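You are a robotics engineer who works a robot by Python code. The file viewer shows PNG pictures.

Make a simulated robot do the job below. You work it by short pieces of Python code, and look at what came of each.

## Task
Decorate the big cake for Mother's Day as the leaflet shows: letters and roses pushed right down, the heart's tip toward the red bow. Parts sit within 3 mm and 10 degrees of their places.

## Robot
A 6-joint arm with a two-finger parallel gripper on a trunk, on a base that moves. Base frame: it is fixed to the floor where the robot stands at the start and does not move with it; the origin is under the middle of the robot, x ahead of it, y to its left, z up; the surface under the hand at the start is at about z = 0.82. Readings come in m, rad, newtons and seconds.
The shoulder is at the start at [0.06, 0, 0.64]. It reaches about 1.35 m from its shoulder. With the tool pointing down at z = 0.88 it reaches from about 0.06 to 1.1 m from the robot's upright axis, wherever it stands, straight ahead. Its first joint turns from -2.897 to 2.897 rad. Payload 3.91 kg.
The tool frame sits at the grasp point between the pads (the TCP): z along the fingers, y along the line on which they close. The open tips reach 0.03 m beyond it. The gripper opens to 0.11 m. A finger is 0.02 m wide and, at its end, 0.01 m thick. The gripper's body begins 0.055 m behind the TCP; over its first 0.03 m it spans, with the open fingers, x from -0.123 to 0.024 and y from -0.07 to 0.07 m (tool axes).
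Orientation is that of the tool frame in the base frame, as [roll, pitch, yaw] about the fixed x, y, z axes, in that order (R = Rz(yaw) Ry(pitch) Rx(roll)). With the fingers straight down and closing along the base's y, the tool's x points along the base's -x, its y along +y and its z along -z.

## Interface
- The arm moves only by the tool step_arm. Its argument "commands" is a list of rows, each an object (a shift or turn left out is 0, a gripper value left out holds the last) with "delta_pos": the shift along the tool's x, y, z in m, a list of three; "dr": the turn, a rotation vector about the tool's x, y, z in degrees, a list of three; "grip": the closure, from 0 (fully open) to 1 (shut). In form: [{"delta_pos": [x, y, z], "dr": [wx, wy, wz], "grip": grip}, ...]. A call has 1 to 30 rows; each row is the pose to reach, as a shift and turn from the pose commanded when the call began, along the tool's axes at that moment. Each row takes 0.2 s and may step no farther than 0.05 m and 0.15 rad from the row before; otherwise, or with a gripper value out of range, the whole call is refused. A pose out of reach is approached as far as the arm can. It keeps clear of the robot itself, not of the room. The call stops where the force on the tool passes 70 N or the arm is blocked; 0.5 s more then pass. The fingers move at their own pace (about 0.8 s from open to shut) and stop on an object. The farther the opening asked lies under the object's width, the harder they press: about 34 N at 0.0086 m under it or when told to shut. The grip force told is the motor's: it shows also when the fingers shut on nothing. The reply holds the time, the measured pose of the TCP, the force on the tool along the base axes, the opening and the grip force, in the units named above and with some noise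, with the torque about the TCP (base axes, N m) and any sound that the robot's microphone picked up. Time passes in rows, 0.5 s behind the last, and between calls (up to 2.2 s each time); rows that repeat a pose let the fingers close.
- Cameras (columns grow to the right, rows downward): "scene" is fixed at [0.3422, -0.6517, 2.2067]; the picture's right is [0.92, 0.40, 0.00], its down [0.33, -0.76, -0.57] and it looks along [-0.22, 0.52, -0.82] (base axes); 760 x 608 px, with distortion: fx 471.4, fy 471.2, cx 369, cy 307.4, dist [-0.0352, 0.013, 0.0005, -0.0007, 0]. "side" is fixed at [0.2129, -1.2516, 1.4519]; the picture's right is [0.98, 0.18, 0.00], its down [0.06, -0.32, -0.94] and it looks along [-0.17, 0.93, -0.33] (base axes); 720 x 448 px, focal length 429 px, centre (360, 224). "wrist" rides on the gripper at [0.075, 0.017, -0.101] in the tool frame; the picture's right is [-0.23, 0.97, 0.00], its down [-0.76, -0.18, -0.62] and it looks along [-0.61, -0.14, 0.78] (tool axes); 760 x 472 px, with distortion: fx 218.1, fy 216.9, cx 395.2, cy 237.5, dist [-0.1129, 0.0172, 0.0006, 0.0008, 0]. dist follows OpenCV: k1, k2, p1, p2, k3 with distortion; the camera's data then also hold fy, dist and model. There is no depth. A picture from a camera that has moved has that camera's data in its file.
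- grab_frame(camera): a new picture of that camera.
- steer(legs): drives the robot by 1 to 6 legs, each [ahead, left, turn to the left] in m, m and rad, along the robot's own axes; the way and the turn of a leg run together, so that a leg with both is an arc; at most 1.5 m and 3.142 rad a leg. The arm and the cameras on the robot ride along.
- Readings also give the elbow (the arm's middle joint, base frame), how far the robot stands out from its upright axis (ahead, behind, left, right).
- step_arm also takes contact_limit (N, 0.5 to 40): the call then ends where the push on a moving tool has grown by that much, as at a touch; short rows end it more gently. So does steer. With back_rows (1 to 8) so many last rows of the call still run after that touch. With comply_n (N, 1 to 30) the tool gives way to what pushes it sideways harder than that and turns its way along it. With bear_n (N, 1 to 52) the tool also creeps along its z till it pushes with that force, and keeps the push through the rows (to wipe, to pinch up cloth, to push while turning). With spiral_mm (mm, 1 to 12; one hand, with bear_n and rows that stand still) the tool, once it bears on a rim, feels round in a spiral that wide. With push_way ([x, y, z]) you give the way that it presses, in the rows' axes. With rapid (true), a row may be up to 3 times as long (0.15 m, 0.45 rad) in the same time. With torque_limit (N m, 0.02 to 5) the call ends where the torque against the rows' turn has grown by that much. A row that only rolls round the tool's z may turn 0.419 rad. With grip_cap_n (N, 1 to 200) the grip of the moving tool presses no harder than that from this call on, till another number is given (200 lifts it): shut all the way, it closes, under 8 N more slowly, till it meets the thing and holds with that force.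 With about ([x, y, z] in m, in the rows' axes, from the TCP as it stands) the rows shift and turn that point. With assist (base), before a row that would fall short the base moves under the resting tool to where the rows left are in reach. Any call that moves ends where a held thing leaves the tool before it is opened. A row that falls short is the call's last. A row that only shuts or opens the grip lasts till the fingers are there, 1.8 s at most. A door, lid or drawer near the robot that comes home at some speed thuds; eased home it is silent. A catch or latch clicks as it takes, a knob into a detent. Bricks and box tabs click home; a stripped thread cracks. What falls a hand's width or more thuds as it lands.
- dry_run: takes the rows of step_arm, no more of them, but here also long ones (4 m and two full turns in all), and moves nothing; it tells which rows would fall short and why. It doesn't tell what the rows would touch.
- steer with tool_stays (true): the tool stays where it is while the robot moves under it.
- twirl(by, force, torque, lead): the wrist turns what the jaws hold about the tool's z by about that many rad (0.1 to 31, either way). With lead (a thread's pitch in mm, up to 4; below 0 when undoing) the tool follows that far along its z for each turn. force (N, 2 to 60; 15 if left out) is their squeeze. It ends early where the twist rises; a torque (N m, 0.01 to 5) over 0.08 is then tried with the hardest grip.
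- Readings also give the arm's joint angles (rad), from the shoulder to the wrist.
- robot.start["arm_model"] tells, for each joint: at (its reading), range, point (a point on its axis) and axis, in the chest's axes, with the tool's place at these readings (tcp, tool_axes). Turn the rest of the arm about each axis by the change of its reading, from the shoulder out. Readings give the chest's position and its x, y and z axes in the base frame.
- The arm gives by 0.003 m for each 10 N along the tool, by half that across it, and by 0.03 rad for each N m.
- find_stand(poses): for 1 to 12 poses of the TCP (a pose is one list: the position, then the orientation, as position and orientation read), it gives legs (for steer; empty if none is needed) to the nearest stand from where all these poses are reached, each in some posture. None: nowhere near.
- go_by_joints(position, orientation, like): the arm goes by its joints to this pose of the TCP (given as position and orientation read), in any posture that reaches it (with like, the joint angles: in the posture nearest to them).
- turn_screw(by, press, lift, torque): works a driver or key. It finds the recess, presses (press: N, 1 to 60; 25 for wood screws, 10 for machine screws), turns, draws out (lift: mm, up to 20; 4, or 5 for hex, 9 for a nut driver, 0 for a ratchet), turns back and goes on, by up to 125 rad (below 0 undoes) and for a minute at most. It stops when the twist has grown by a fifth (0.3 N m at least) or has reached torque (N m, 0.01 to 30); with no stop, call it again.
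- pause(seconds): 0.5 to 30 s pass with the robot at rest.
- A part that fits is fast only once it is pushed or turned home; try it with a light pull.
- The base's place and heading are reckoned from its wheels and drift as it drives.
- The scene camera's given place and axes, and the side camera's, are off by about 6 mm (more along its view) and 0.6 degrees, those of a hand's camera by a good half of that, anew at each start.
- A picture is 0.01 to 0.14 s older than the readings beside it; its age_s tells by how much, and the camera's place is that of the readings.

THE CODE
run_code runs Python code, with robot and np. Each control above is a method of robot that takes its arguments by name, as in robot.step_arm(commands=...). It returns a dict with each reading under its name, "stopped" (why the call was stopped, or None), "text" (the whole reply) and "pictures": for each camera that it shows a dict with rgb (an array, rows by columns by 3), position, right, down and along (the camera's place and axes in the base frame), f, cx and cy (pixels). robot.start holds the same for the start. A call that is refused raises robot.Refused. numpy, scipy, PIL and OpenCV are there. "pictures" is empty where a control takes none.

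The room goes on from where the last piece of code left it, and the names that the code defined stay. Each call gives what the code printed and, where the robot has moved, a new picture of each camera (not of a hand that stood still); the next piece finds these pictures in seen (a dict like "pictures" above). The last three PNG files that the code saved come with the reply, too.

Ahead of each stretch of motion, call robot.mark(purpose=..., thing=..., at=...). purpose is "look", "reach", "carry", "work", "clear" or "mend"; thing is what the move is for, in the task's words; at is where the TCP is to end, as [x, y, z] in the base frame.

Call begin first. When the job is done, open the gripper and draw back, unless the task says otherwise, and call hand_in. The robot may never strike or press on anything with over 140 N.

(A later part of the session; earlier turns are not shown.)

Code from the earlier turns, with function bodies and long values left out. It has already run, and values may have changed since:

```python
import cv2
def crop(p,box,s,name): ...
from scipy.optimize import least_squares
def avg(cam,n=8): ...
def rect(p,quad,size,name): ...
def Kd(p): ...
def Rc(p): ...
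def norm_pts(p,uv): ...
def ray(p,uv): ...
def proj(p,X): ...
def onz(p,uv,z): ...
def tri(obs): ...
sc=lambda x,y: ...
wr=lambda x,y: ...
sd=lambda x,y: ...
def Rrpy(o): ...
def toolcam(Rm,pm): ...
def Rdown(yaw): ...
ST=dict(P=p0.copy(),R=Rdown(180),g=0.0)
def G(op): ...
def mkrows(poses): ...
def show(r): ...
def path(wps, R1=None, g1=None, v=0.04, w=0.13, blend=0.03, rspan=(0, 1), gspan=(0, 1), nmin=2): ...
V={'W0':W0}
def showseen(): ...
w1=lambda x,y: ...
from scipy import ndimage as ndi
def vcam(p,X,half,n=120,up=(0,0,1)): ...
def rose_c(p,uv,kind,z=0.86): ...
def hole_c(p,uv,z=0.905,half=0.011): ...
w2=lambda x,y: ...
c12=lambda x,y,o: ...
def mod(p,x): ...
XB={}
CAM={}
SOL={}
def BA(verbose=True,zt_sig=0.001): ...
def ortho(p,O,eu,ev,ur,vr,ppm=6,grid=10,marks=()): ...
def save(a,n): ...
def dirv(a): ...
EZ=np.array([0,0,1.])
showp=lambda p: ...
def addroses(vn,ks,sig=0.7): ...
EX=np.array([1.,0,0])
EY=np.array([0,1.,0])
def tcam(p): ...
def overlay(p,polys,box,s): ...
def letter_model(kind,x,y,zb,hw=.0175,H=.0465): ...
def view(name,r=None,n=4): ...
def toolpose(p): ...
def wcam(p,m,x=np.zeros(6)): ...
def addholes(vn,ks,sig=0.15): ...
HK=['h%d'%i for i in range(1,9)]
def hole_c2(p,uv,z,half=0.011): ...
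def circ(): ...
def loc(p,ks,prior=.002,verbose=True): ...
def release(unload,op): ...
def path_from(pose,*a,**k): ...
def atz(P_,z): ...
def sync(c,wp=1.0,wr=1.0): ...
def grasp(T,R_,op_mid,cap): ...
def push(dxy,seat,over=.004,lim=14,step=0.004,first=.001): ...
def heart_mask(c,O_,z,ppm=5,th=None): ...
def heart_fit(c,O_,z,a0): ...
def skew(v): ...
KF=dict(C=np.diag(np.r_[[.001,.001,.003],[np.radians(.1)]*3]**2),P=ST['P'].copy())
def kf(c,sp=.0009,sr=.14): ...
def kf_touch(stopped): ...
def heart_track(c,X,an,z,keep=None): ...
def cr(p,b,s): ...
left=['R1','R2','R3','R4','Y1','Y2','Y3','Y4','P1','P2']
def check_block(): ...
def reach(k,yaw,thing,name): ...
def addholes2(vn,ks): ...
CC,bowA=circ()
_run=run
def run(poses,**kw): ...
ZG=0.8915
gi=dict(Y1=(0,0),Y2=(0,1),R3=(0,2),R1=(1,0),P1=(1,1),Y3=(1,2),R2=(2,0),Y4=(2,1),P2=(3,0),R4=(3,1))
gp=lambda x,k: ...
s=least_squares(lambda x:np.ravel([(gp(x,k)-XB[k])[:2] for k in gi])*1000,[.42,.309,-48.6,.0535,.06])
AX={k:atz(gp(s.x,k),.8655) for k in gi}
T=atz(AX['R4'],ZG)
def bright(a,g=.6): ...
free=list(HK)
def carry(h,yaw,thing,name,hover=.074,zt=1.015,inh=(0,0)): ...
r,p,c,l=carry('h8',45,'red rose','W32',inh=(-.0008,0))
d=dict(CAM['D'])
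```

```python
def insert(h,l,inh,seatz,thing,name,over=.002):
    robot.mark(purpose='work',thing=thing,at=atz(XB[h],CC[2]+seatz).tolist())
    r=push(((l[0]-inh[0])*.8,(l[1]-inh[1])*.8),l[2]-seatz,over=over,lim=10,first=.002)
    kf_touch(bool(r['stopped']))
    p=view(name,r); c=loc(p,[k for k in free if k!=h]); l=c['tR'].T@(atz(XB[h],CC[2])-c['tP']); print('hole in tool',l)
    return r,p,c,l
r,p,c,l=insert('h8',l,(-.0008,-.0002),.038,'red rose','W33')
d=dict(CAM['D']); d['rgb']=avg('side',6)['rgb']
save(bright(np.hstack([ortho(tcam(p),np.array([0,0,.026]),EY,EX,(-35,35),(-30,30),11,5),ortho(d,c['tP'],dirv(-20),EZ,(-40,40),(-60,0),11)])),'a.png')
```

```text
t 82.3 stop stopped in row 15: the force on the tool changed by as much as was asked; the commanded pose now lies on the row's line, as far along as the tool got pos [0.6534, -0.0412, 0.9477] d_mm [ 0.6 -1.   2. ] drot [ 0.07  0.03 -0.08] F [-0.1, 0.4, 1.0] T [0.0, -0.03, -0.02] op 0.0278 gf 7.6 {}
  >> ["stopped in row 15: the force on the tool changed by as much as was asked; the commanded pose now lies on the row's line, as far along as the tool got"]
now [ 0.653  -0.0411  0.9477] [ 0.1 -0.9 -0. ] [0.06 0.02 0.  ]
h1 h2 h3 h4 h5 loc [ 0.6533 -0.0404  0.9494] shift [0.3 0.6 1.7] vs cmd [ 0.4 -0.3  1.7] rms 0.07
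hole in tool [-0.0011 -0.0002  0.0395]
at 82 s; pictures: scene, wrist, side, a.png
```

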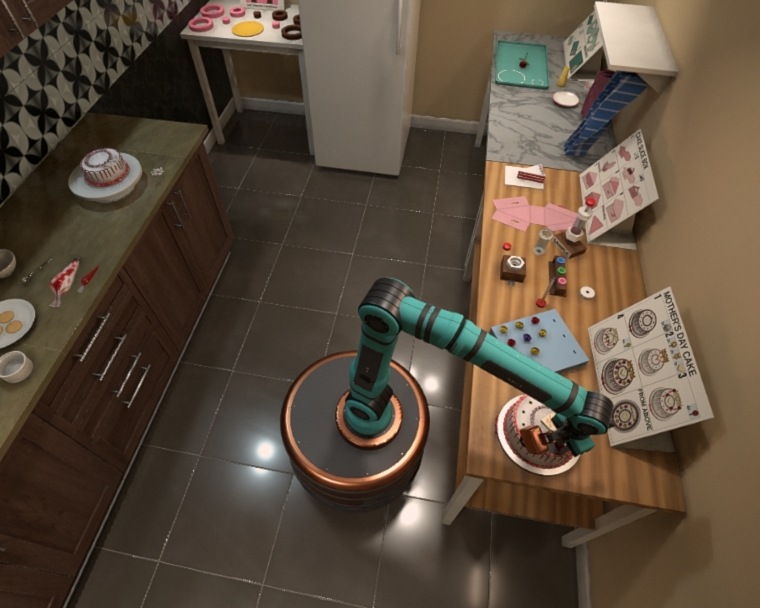

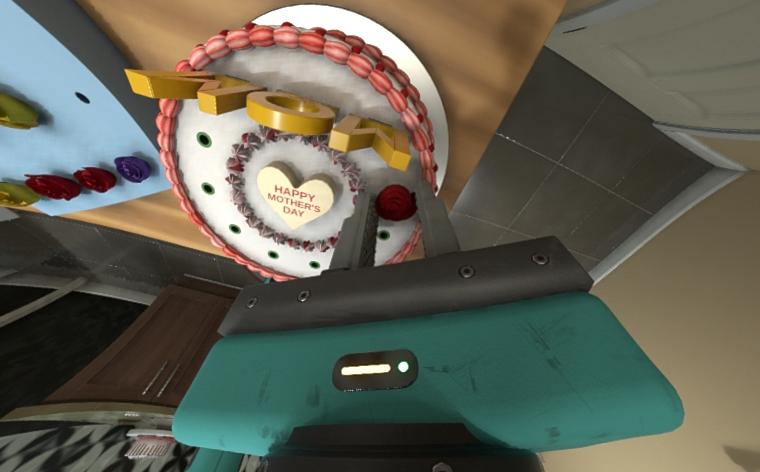

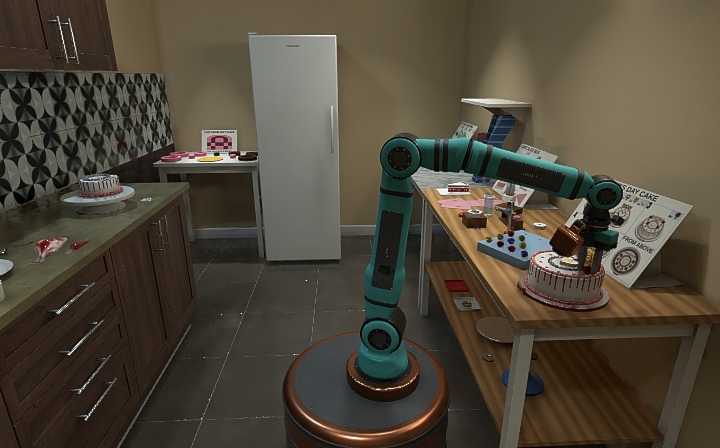

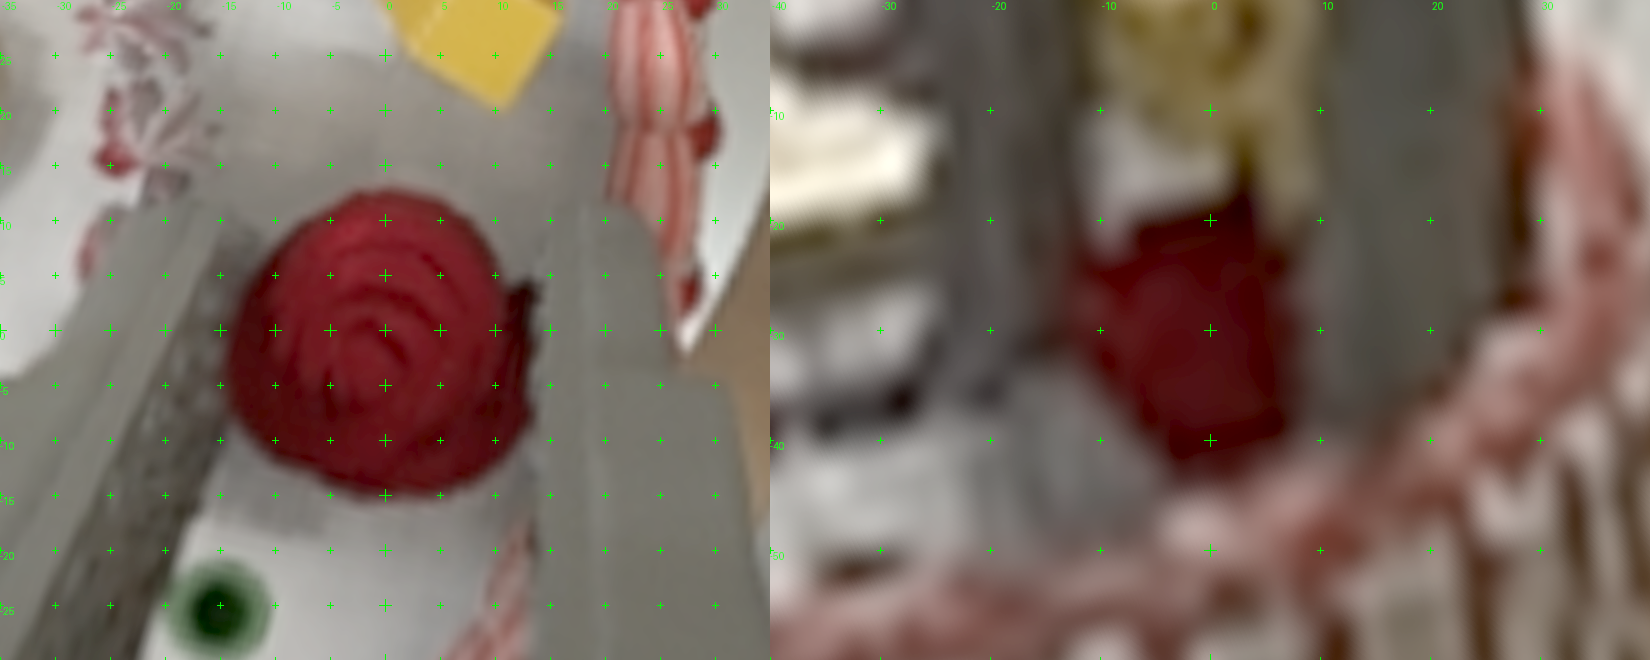

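```python
def occluded(c,X,op,rad):
    t=np.linspace(0,2*np.pi,12,endpoint=False); uv=proj(c,X+rad*np.c_[np.cos(t),np.sin(t),0*t])
    if (uv[:,0].min()<2)or(uv[:,0].max()>757)or(uv[:,1].min()<2): return True
    polys=[np.float32([[243,281],[556,235],[600,285],[690,420],[170,440]])]
    for s_ in (-1,1):
        Q=[[x,s_*(op/2+y),z] for x in (-.011,.011) for y,z in ((0,.031),(.011,.031),(.018,.009),(0,-.04),(.022,-.04))]
        polys.append(cv2.convexHull(np.float32(proj(SOL['tc'],Q))))
    return any(cv2.pointPolygonTest(q,(float(u[0]),float(u[1])),False)>=0 for q in polys for u in uv)
_loc=loc
def loc(p,ks,**k):
    c=wcam(p,SOL['m']); op=p['r']['opening']
    return _loc(p,[q for q in ks if not occluded(c,XB[q],op,.0085 if q[0] in 'hs' else .016)],**k)
def letgo(thing,name,unload=0,op=.035):
    robot.mark(purpose='clear',thing=thing,at=atz(ST['P'],0.995).tolist())
    ps=release(unload,op)[(0 if unload>0 else 1):]; ps+=path_from(ps[-1],[atz(ST['P'],0.995)],v=.024)
    r=run(ps); p=view(name,r); c=loc(p,free); kf(c); return c
def reach(k,yaw,thing,name):
    T=atz(AX[k],ZG); robot.mark(purpose='reach',thing=thing,at=T.tolist())
    r=run(path([atz(ST['P'],ST['P'][2]+.008),atz(T,0.99),T+EZ*.025],Rdown(yaw),G(.043),v=.04,blend=.04,rspan=(.05,.75),gspan=(.2,.6)))
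    p=view(name,r); c=loc(p,left); kf(c)
    u=proj(c,XB[k])[0]; cc,dia=rose_c(c,u,k[0],XB[k][2]); X=onz(c,cc,XB[k][2])[0]; print('rose',k,X,np.round((X-XB[k])*1000,1),dia)
    assert np.linalg.norm(X-XB[k])<.002 and .0225<dia<.028,'rose not where expected'
    return p,c
free.remove('h8'); placed={'h8':'R'}
ST['R']=c['tR'].copy()
CV={}
CV['W34']=letgo('red rose','W34')
p,c=reach('R2',70,'red rose','W35')
d=dict(CAM['D']); d['rgb']=avg('side',6)['rgb']; s_=dict(CAM['S']); s_['rgb']=avg('scene',4)['rgb']
def rose_top(cams,h):
    o=[]
    for q in cams:
        X=atz(XB[h],.921); cc,dia=rose_c(q,proj(q,X)[0],placed[h],.921); o.append((q,cc)); print(round(dia*1000,1),end=' ')
    X,e=tri(o); print(h,np.round((X-atz(XB[h],CC[2]))*1000,1),e)
rose_top([CV['W34'],s_,d],'h8')
save(bright(np.hstack([ortho(d,atz(XB['h8'],CC[2]),dirv(-20),EZ,(-30,30),(-15,35),11,5),ortho(d,atz(AX['P2'],.8545),dirv(-12),EZ,(-30,30),(-15,35),11,5)])),'a.png')
crop(V['W34'],(200,20,460,280),4,'b.png')
```

```text
t 83.8 stop None pos [0.6544, -0.0395, 0.997] d_mm [1.6 0.7 2. ] drot [-0.07  0.12 -0.11] F [0.0, 0.3, 0.1] T [0.01, 0.01, 0.02] op 0.0348 gf 0.0 {}
now [ 0.6543 -0.0404  0.9961] [ 1.5 -0.2  1.1] [-0.05  0.1  -0.02]
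h1 h2 h3 h4 h7 loc [ 0.6543 -0.0398  0.9955] shift [ 0.   0.5 -0.6] vs cmd [1.5 0.4 0.5] rms 0.07
kf innov [1.5 0.4 0.5] [-0.06  0.08  0.01] applied [0.9 0.2 0.4] [-0.05  0.08  0.01]
t 87.0 stop None pos [0.489, 0.2304, 0.9155] d_mm [-1.   1.4 -1. ] drot [0.01 0.03 0.02] F [-0.2, 0.2, 0.0] T [-0.01, 0.02, 0.0] op 0.0438 gf 0.1 {}
now [0.4893 0.2291 0.9161] [-0.6  0.2 -0.4] [-0.02  0.04  0.  ]
R1 R2 Y1 Y2 loc [0.4903 0.23   0.9146] shift [ 1.   0.9 -1.5] vs cmd [ 0.3  1.1 -1.9] rms 0.52
kf innov [ 0.3  1.1 -1.9] [-0.03  0.04 -0.01] applied [ 0.2  0.4 -1.1] [-0.05 -0.01 -0.03]
rose R2 [0.49   0.2293 0.8654] [ 0.1 -0.   0. ] 0.025112288988534962
25.2 21.6 21.6 h8 [-0.6 -1.  11. ] [array([-0.6, -0.5]), array([-0.2,  0.3]), array([ 0.1, -0.2])]
at 87 s; pictures: scene, wrist, side, a.png, b.png
```

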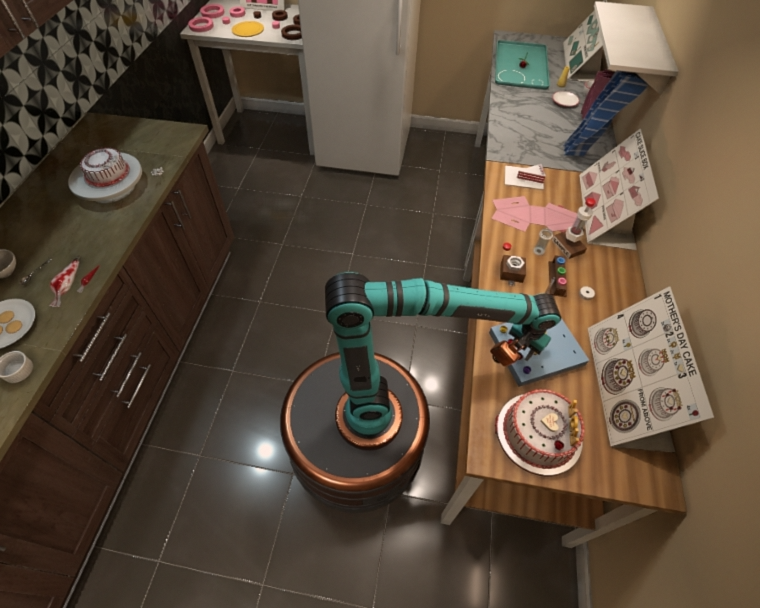

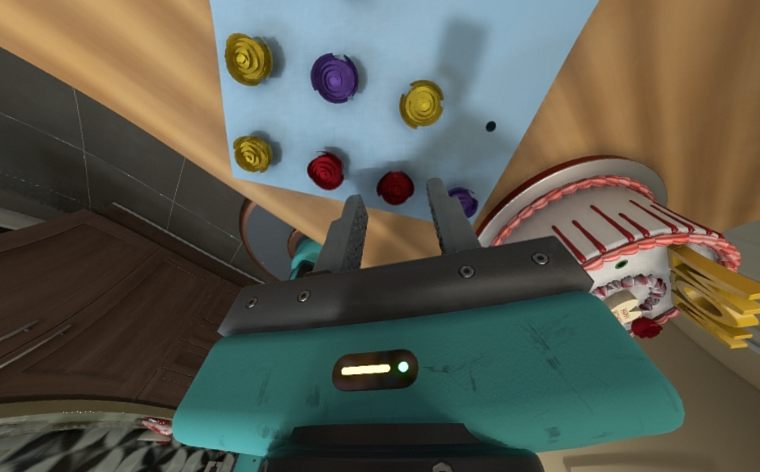

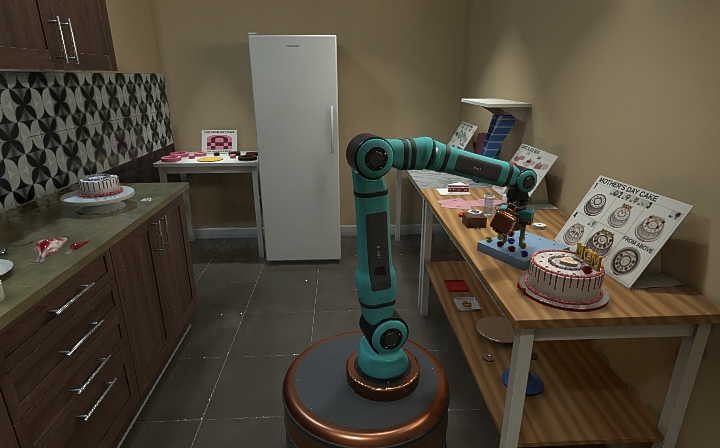

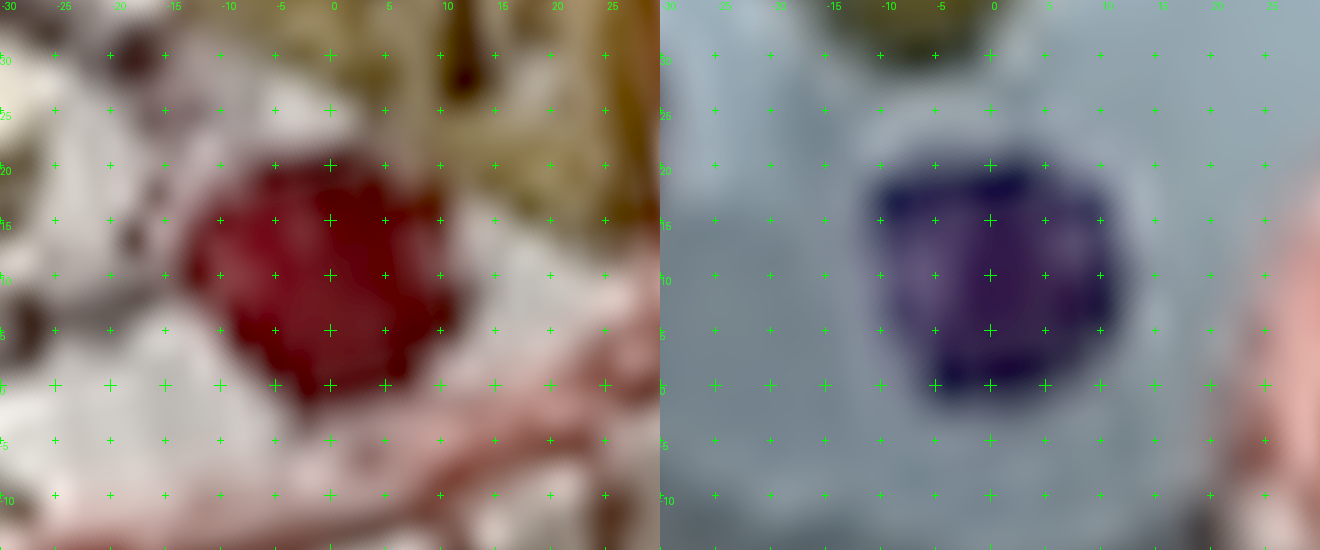

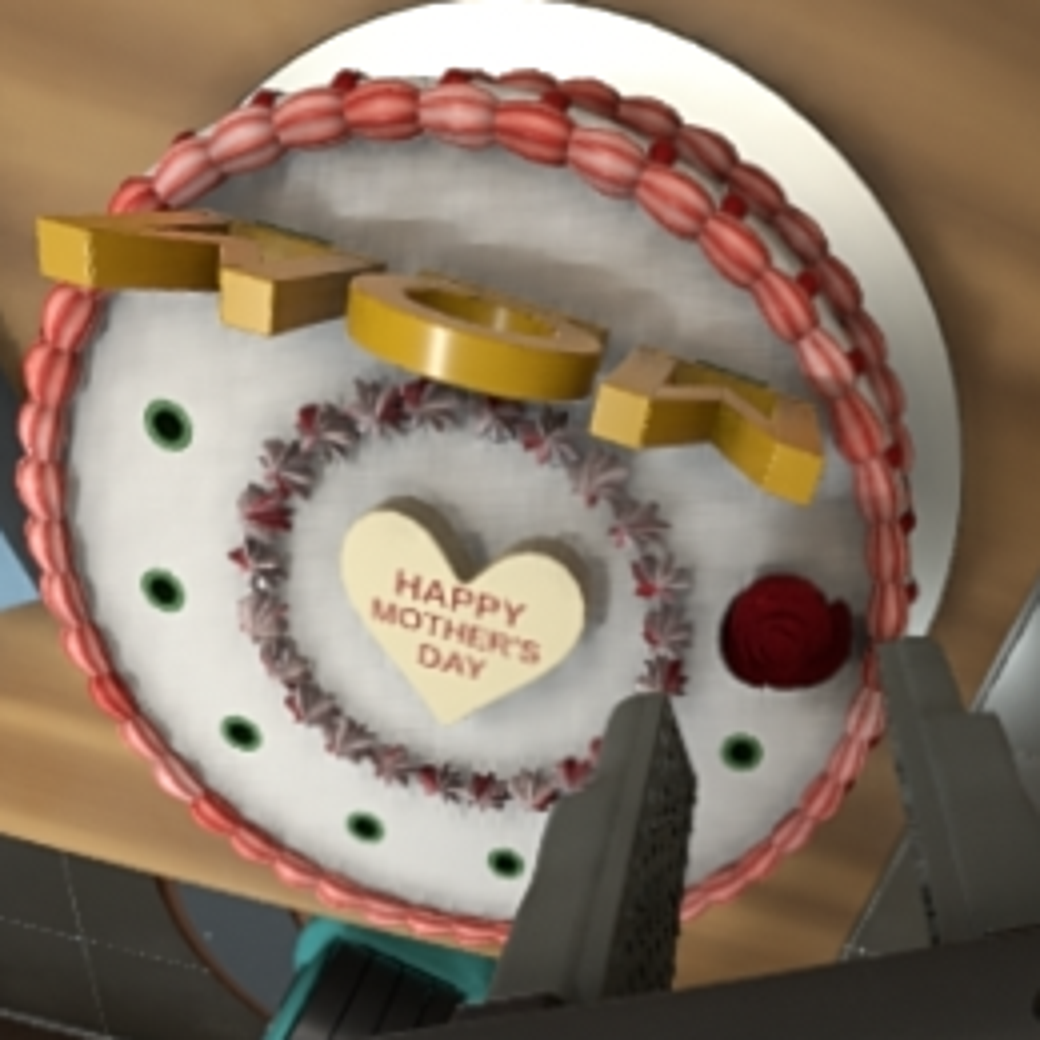

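```python
def take(k,c,name):
    R_=Rdown(round(np.degrees(np.arctan2(ST['R'][1,0],ST['R'][0,0]))))
    T=atz(AX[k],ZG)+atz(ST['P']-c['tP'],0)*.5
    ps=path([T],R_,G(.038),v=.012,gspan=(.5,1)); ps+=[(T,R_,G(.034)),(T,R_,1.0)]
    r=run(ps,grip_cap_n=8); left.remove(k)
    p=view(name,r); c=loc(p,left,prior=.001); l=c['tR'].T@(AX[k]-c['tP'])
    a,U,Vv=ortho(tcam(p),np.array([0,0,l[2]]),EY,EX,(-8,8),(-25,25),8,0); f=a.astype(float)+1
    s=(f[...,0]-f[...,1])/(f[...,0]+f[...,1]+60) if k[0]=='R' else (f[...,0]-f[...,2])/(f[...,0]+f[...,2]+30)
    th=(np.median(s[np.abs(Vv)<7])+np.median(s[np.abs(Vv)>19]))/2; lab,_=ndi.label(ndi.binary_fill_holes(s>th)); m=lab==lab[200,64]
    xs=Vv[m].mean()/1000; print('in hand by grid',l,'by outline',xs)
    assert .026<r['opening']<.0295,'bad grip'
    return ((l[0]+xs)/2,-.0002),l[2]+.0118
def hover_pic(p,l,inh,seatz):
    d=dict(CAM['D']); d['rgb']=avg('side',4)['rgb']; tc=tcam(p)
    tip=np.array([inh[0],inh[1],seatz+.024]); mid=np.array([inh[0],inh[1],seatz+.015])
    mk=[onz(tc,proj(tc,q)[0],l[2])[0] for q in (tip,mid)]+[l]
    return bright(np.hstack([ortho(tc,np.array([0,0,l[2]]),EY,EX,(-30,30),(-45,15),11,5,marks=mk),ortho(d,c['tP'],dirv(-18),EZ,(-35,35),(-85,-25),11)]))
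inh,seatz=take('R2',c,'W36')
r,p,c,l=carry('h3',80,'red rose','W37',inh=inh)
save(hover_pic(p,l,inh,seatz),'a.png')
```

```text
t 88.8 stop None pos [0.4886, 0.229, 0.8916] d_mm [-1.3  0.3  0.1] drot [0.01 0.03 0.02] F [-0.7, -0.3, 1.0] T [0.0, 0.01, 0.02] op 0.0273 gf 6.3 {'mean force': [-0.01, 0.25, 0.12]}
now [0.4888 0.2284 0.8919] [-1.2 -0.2  0.4] [ 0.05 -0.05 -0.03]
R1 Y1 Y2 loc [0.4905 0.2289 0.8914] shift [ 1.7  0.5 -0.5] vs cmd [ 0.6  0.2 -0.1] rms 0.67
in hand by grid [-0.0001 -0.0005  0.0259] by outline -0.0004669837980406933
t 91.9 stop None pos [0.5529, 0.061, 0.983] d_mm [-0.5  0.3 -0.9] drot [-0.09  0.17  0.21] F [-1.3, -0.8, 0.1] T [0.01, -0.01, -0.02] op 0.0273 gf 6.0 {}
now [0.553  0.0612 0.9832] [-0.4  0.5 -0.7] [-0.03  0.15  0.21]
h1 h2 loc [0.5531 0.0611 0.984 ] shift [ 0.1 -0.1  0.8] vs cmd [-0.3  0.4  0.1] rms 0.03
kf innov [-0.3  0.4  0.1] [-0.03  0.14  0.2 ] applied [-0.1  0.1  0. ] [-0.01  0.05  0.06]
hole in tool [-0.0005  0.0003  0.0741]
at 92 s; pictures: scene, wrist, side, a.png
```

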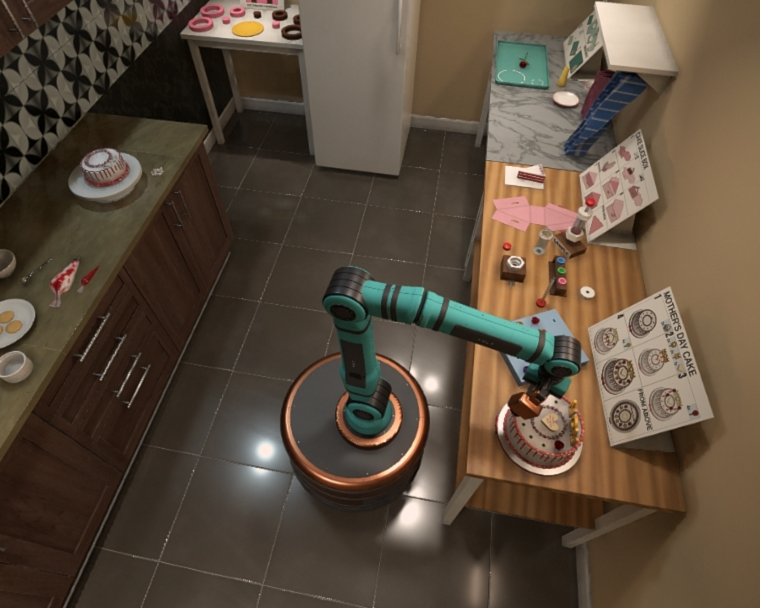

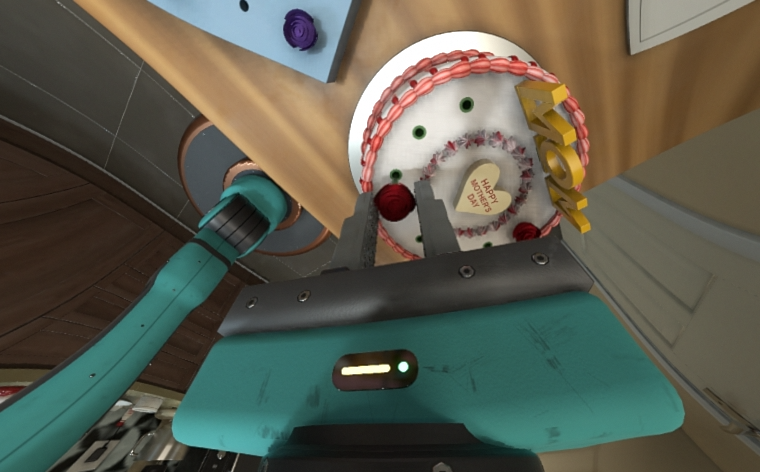

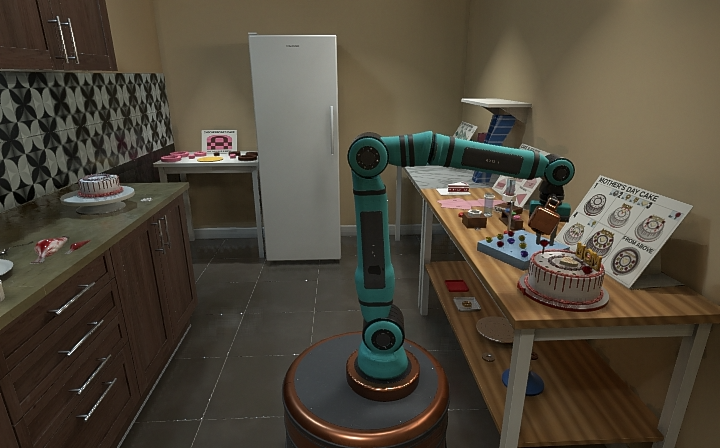

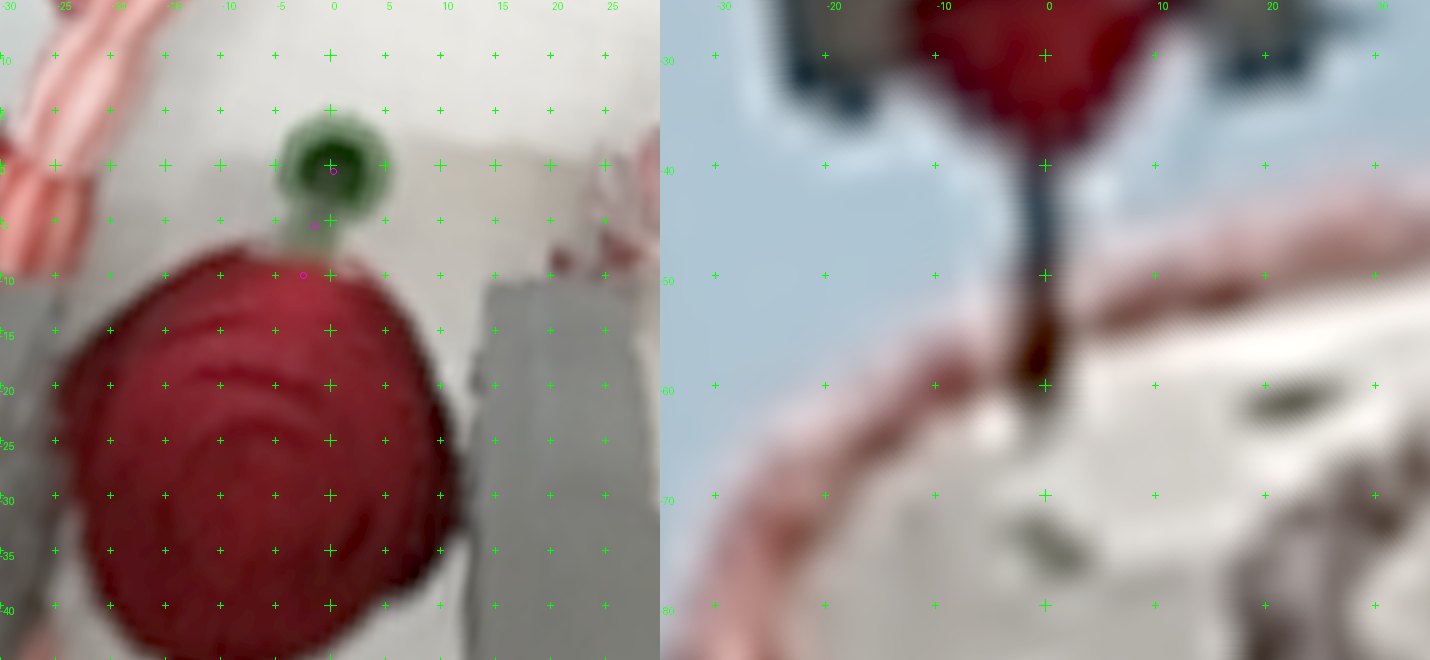

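```python
NV=[38]
def nm(): NV[0]+=1; return 'W%d'%NV[0]
def seat_and_release(h,kind,thing,l,inh,seatz):
    r,p,c,l=insert(h,l,inh,seatz,thing,nm())
    F=r.get('mean force',r['force'])[2]; print('depth vs expected mm',round((l[2]-seatz)*1000,1),'F',F)
    assert abs(l[2]-seatz)<.0022 and (r['stopped'] or F>1.5 or r['force'][2]>2.5),'not seated'
    if r['stopped']: ST['R']=c['tR'].copy()
    free.remove(h); placed[h]=kind
    n=nm(); CV[n]=letgo(thing,n,unload=0 if r['stopped'] or r['force'][2]<2.5 else .0012); return CV[n]
cv=seat_and_release('h3','R','red rose',l,inh,seatz)
p,c=reach('R1',105,'red rose',nm())
crop(cv,(300,20,620,280),4,'a.png')
```

```text
t 95.2 stop None pos [0.5525, 0.0602, 0.9462] d_mm [-1.3 -0.4  0.7] drot [0.04 0.1  0.16] F [-1.8, -0.2, 7.6] T [-0.01, 0.04, -0.01] op 0.0273 gf 6.6 {'mean force': [0.21, 0.35, 4.19]}
now [0.553  0.0604 0.9462] [-0.7 -0.1  0.6] [0.02 0.06 0.16]
h1 h2 h4 loc [0.5531 0.0607 0.9494] shift [0.  0.2 3.2] vs cmd [-0.7  0.1  3.8] rms 0.05
hole in tool [-0.0002  0.0002  0.0395]
depth vs expected mm 1.8 F 4.19
t 96.9 stop None pos [0.554, 0.058, 0.9949] d_mm [ 0.2 -2.6 -0.1] drot [-0.08  0.12  0.16] F [0.3, 0.0, 0.0] T [-0.01, 0.01, -0.02] op 0.0355 gf 0.0 {}
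now [0.554  0.0592 0.9942] [ 0.2 -1.3 -0.8] [-0.02  0.09  0.17]
h1 h2 h4 h5 loc [0.5535 0.0595 0.9942] shift [-0.5  0.3  0. ] vs cmd [-0.3 -1.1 -0.8] rms 0.06
kf innov [-0.3 -1.1 -0.8] [-0.03  0.1   0.18] applied [-0.1 -0.6 -0.7] [-0.01  0.04  0.07]
t 99.5 stop None pos [0.454, 0.2707, 0.9165] d_mm [-0.8  1.6  0. ] drot [-0.02  0.09 -0.26] F [-0.4, 0.4, 0.1] T [-0.03, -0.01, 0.0] op 0.0414 gf 0.1 {}
now [0.4541 0.2707 0.917 ] [-0.7  1.7  0.5] [-0.03  0.07 -0.25]
R1 Y1 Y3 Y4 P1 loc [0.4541 0.2707 0.9157] shift [-0.  -0.1 -1.3] vs cmd [-0.7  1.6 -0.8] rms 0.33
kf innov [-0.7  1.6 -0.8] [-0.03  0.06 -0.3 ] applied [-0.1  0.7 -0.4] [-0.01  0.02 -0.08]
rose R1 [0.4549 0.2687 0.8654] [-0.3 -0.   0. ] 0.02426289270368897
at 99 s; pictures: scene, wrist, side, a.png
```

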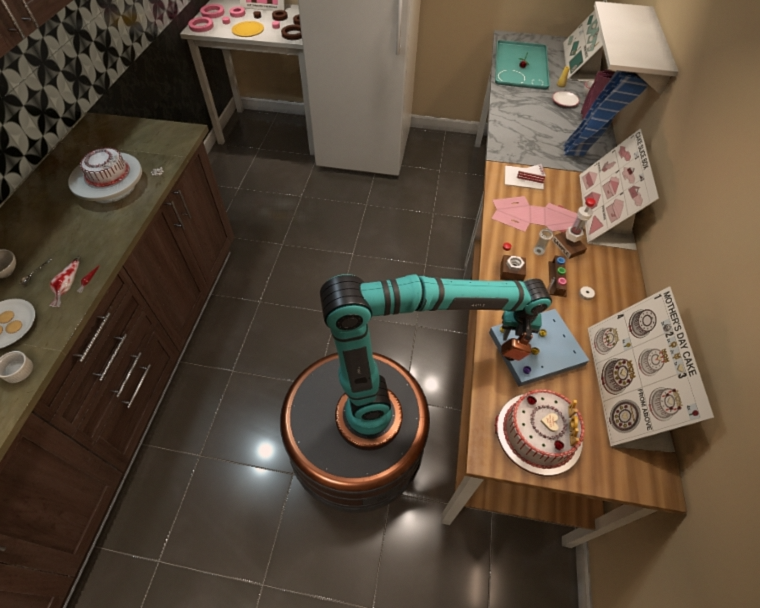

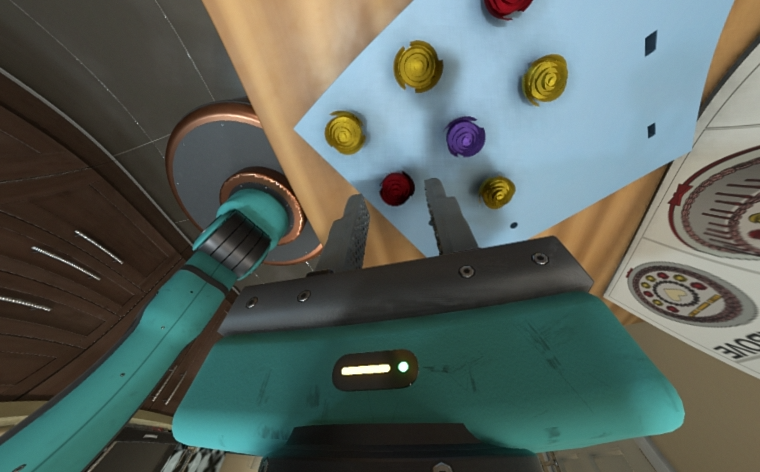

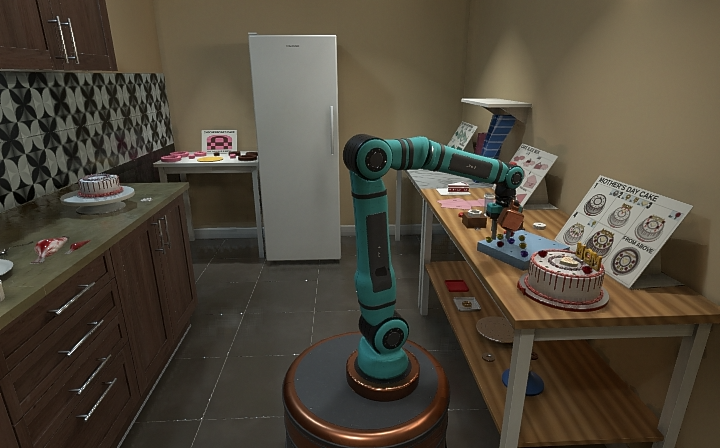

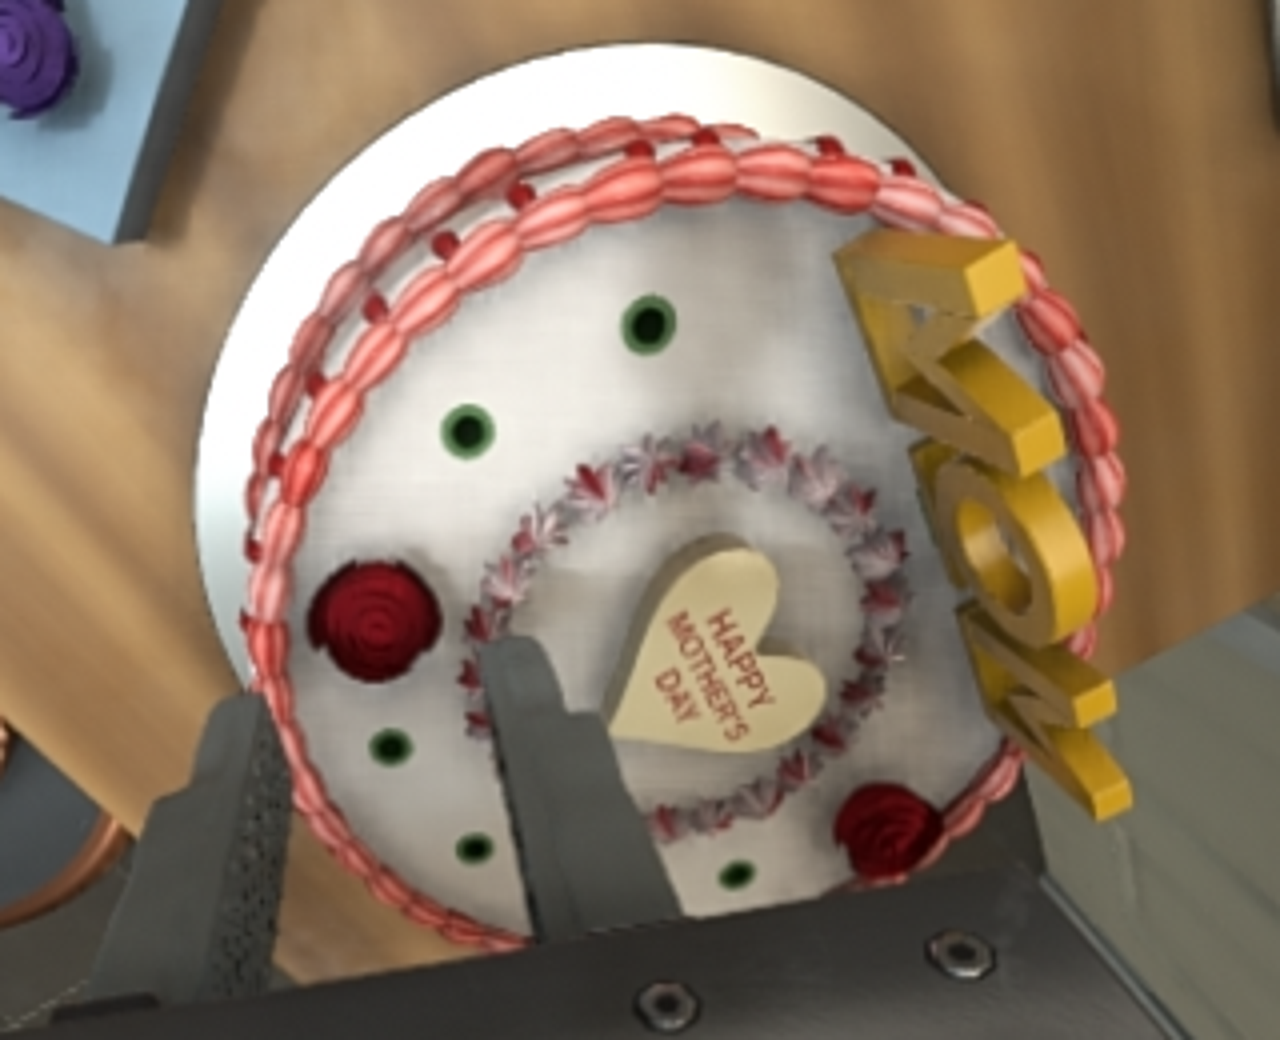

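```python
def fixed():
    d=dict(CAM['D']); d['rgb']=avg('side',4)['rgb']; s_=dict(CAM['S']); s_['rgb']=avg('scene',4)['rgb']; return [s_,d]
rose_top([cv]+fixed(),'h3')
ZG=0.8932
inh,seatz=take('R1',c,nm())
r,p,c,l=carry('h6',128,'red rose',nm(),inh=inh)
save(hover_pic(p,l,inh,seatz),'a.png')
```

```text
24.8 21.6 21.1 h3 [-1.1 -0.  11.4] [array([-0.2, -0.4]), array([-0. ,  0.2]), array([-0.1, -0.1])]
t 101.5 stop None pos [0.4536, 0.2683, 0.8942] d_mm [-1.5 -0.3  1. ] drot [-0.   -0.21 -0.21] F [0.5, -0.9, -0.6] T [-0.01, -0.06, 0.0] op 0.0279 gf 5.4 {'mean force': [-0.16, -0.38, 0.15]}
now [0.4534 0.2687 0.8947] [-1.8  0.   1.5] [ 0.04 -0.17 -0.21]
Y1 Y3 Y4 P1 loc [0.4536 0.269  0.8932] shift [ 0.2  0.3 -1.6] vs cmd [-1.5  0.4 -0. ] rms 0.4
in hand by grid [-0.0002  0.0011  0.0277] by outline 8.758453085376162e-05
t 105.8 stop None pos [0.5755, -0.0435, 0.9849] d_mm [-1.5 -0.9  1. ] drot [-0.2  -0.11 -0.29] F [-0.7, -0.4, 0.1] T [-0.04, 0.01, -0.01] op 0.0281 gf 5.4 {}
now [ 0.5752 -0.0426  0.9844] [-1.8  0.   0.5] [-0.14 -0.09 -0.25]
h1 h4 h5 loc [ 0.5749 -0.042   0.9845] shift [-0.3  0.6  0.1] vs cmd [-2.1  0.6  0.6] rms 0.11
kf innov [-2.1  0.6  0.6] [-0.13 -0.1  -0.34] applied [-0.9  0.1  0.3] [-0.04 -0.03 -0.09]
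hole in tool [-0.0016  0.0011  0.0746]
at 106 s; pictures: scene, wrist, side, a.png
```

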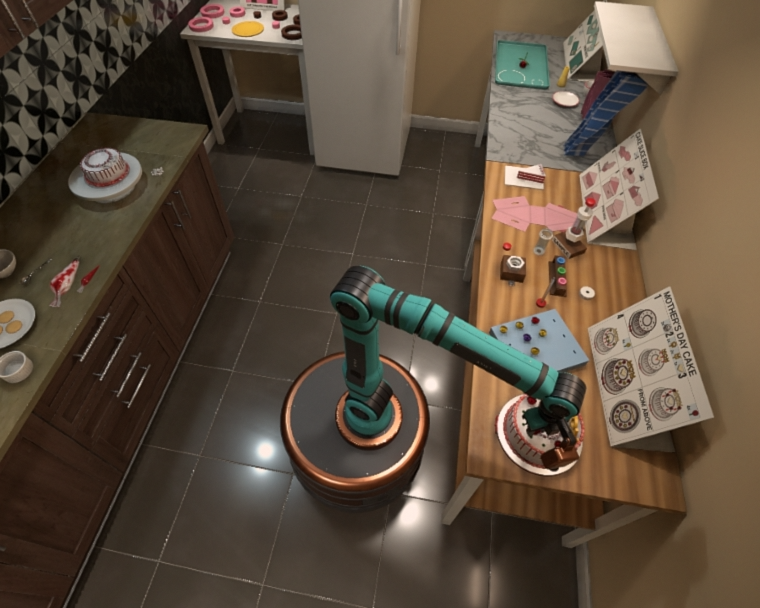

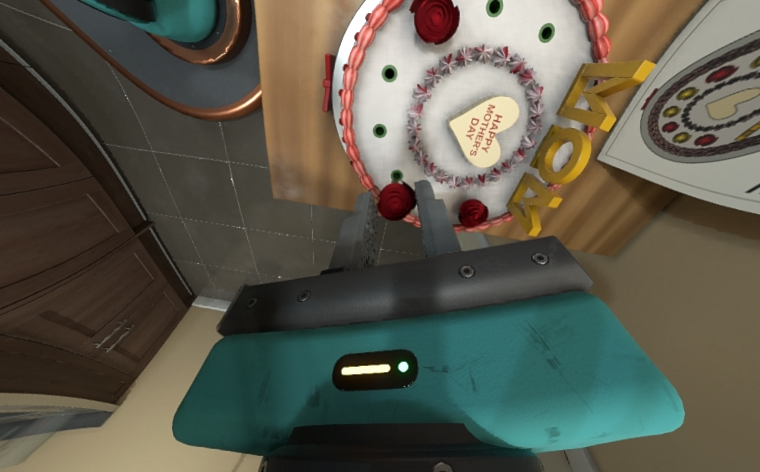

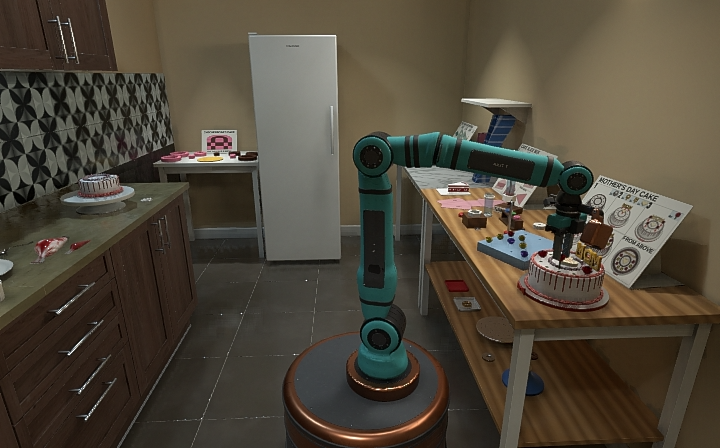

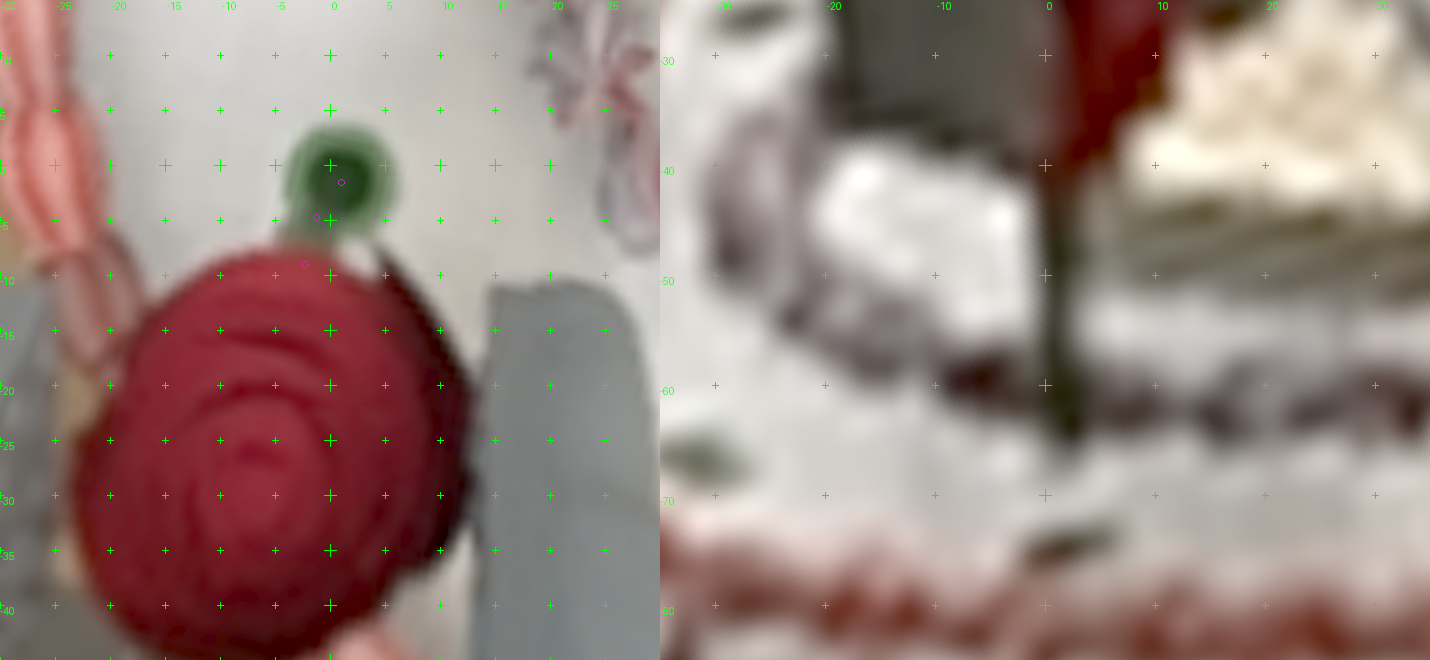

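```python
CV['bow']=c
cv=seat_and_release('h6','R','red rose',l,(-.0006,-.0003),.0408)
p,c=reach('R3',150,'red rose',nm())
rose_top([cv]+fixed(),'h6')
crop(cv,(300,0,660,260),4,'a.png')
```

```text
t 109.0 stop None pos [0.5789, -0.0441, 0.9506] d_mm [ 1.5 -1.7  2.2] drot [-0.17 -0.09 -0.19] F [-0.8, -0.2, 1.9] T [-0.01, 0.0, -0.03] op 0.0281 gf 5.8 {'mean force': [-0.07, 0.39, 0.86]}
now [ 0.5786 -0.043   0.9507] [ 1.2 -0.6  2.2] [-0.13 -0.03 -0.25]
h4 h5 loc [ 0.5774 -0.0427  0.9503] shift [-1.2  0.3 -0.3] vs cmd [-0.  -0.3  1.9] rms 0.11
hole in tool [ 0.0004 -0.0004  0.0404]
depth vs expected mm -0.4 F 0.86
Traceback (most recent call last):
  File "code46", line 3, in <module>
    cv=seat_and_release('h6','R','red rose',l,(-.0006,-.0003),.0408)
  File "code44", line 7, in seat_and_release
    assert abs(l[2]-seatz)<.0022 and (r['stopped'] or F>1.5 or r['force'][2]>2.5),'not seated'
           ^^^^^^^^^^^^^^^^^^^^^^^^^^^^^^^^^^^^^^^^^^^^^^^^^^^^^^^^^^^^^^^^^^^^^^
AssertionError: not seated
at 109 s; pictures: scene, wrist, side
```

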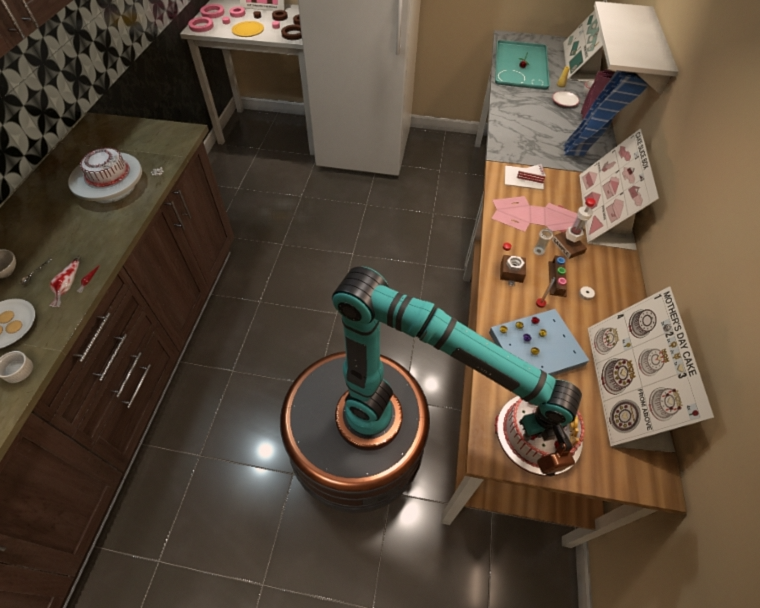

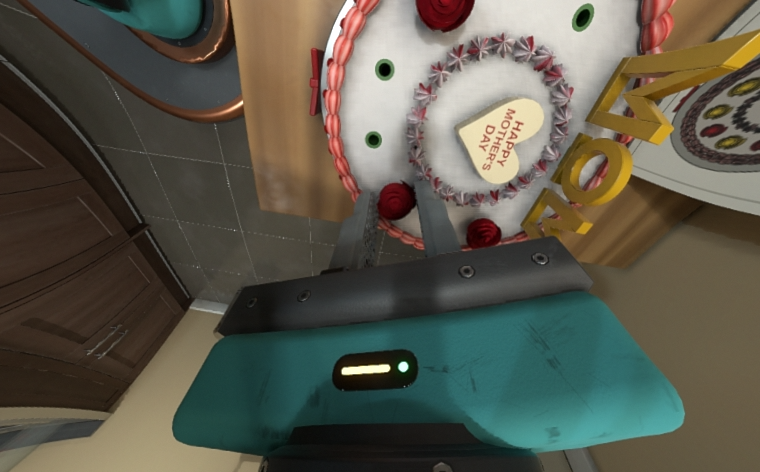

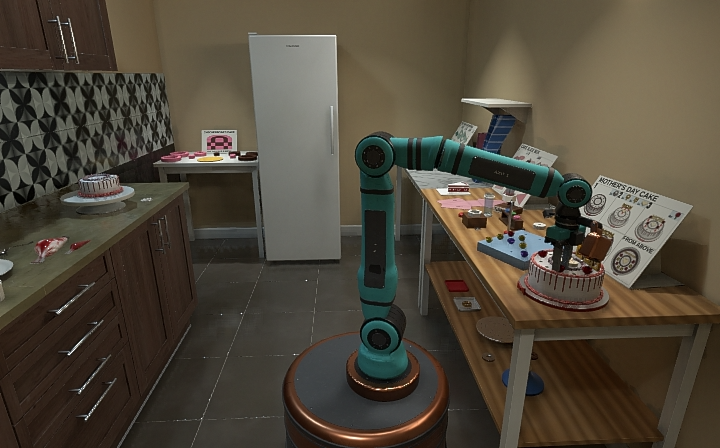

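```python
P0=ST['P'].copy()
r=run([(P0-EZ*z,ST['R'],1.0) for z in (.0008,.0015,.0015,.0015)],contact_limit=8)
n=nm(); p=view(n,r); c=loc(p,['h4','h5','h1']); print(c['tR'].T@(atz(XB['h6'],CC[2])-c['tP']))
ks=['W%d'%(NV[0]-i) for i in (2,1,0)]
save(bright(np.hstack([ortho(tcam(V[k]),np.array([0,0,.028]),EY,EX,(-25,25),(-25,25),11,5) for k in ks])),'a.png')
```

```text
t 110.2 stop None pos [0.5771, -0.0437, 0.9495] d_mm [-0.3 -1.3  2.6] drot [-0.17 -0.09 -0.19] F [0.2, 0.2, 0.8] T [0.01, 0.01, 0.02] op 0.0279 gf 5.7 {'mean force': [-0.72, 0.41, 2.52]}
now [ 0.5775 -0.043   0.949 ] [ 0.1 -0.6  2. ] [-0.15 -0.02 -0.22]
h4 h5 loc [ 0.5773 -0.0431  0.9499] shift [-0.2 -0.1  0.9] vs cmd [-0.1 -0.7  3. ] rms 0.11
[ 0.0006 -0.0001  0.04  ]
at 111 s; pictures: scene, wrist, side, a.png
```

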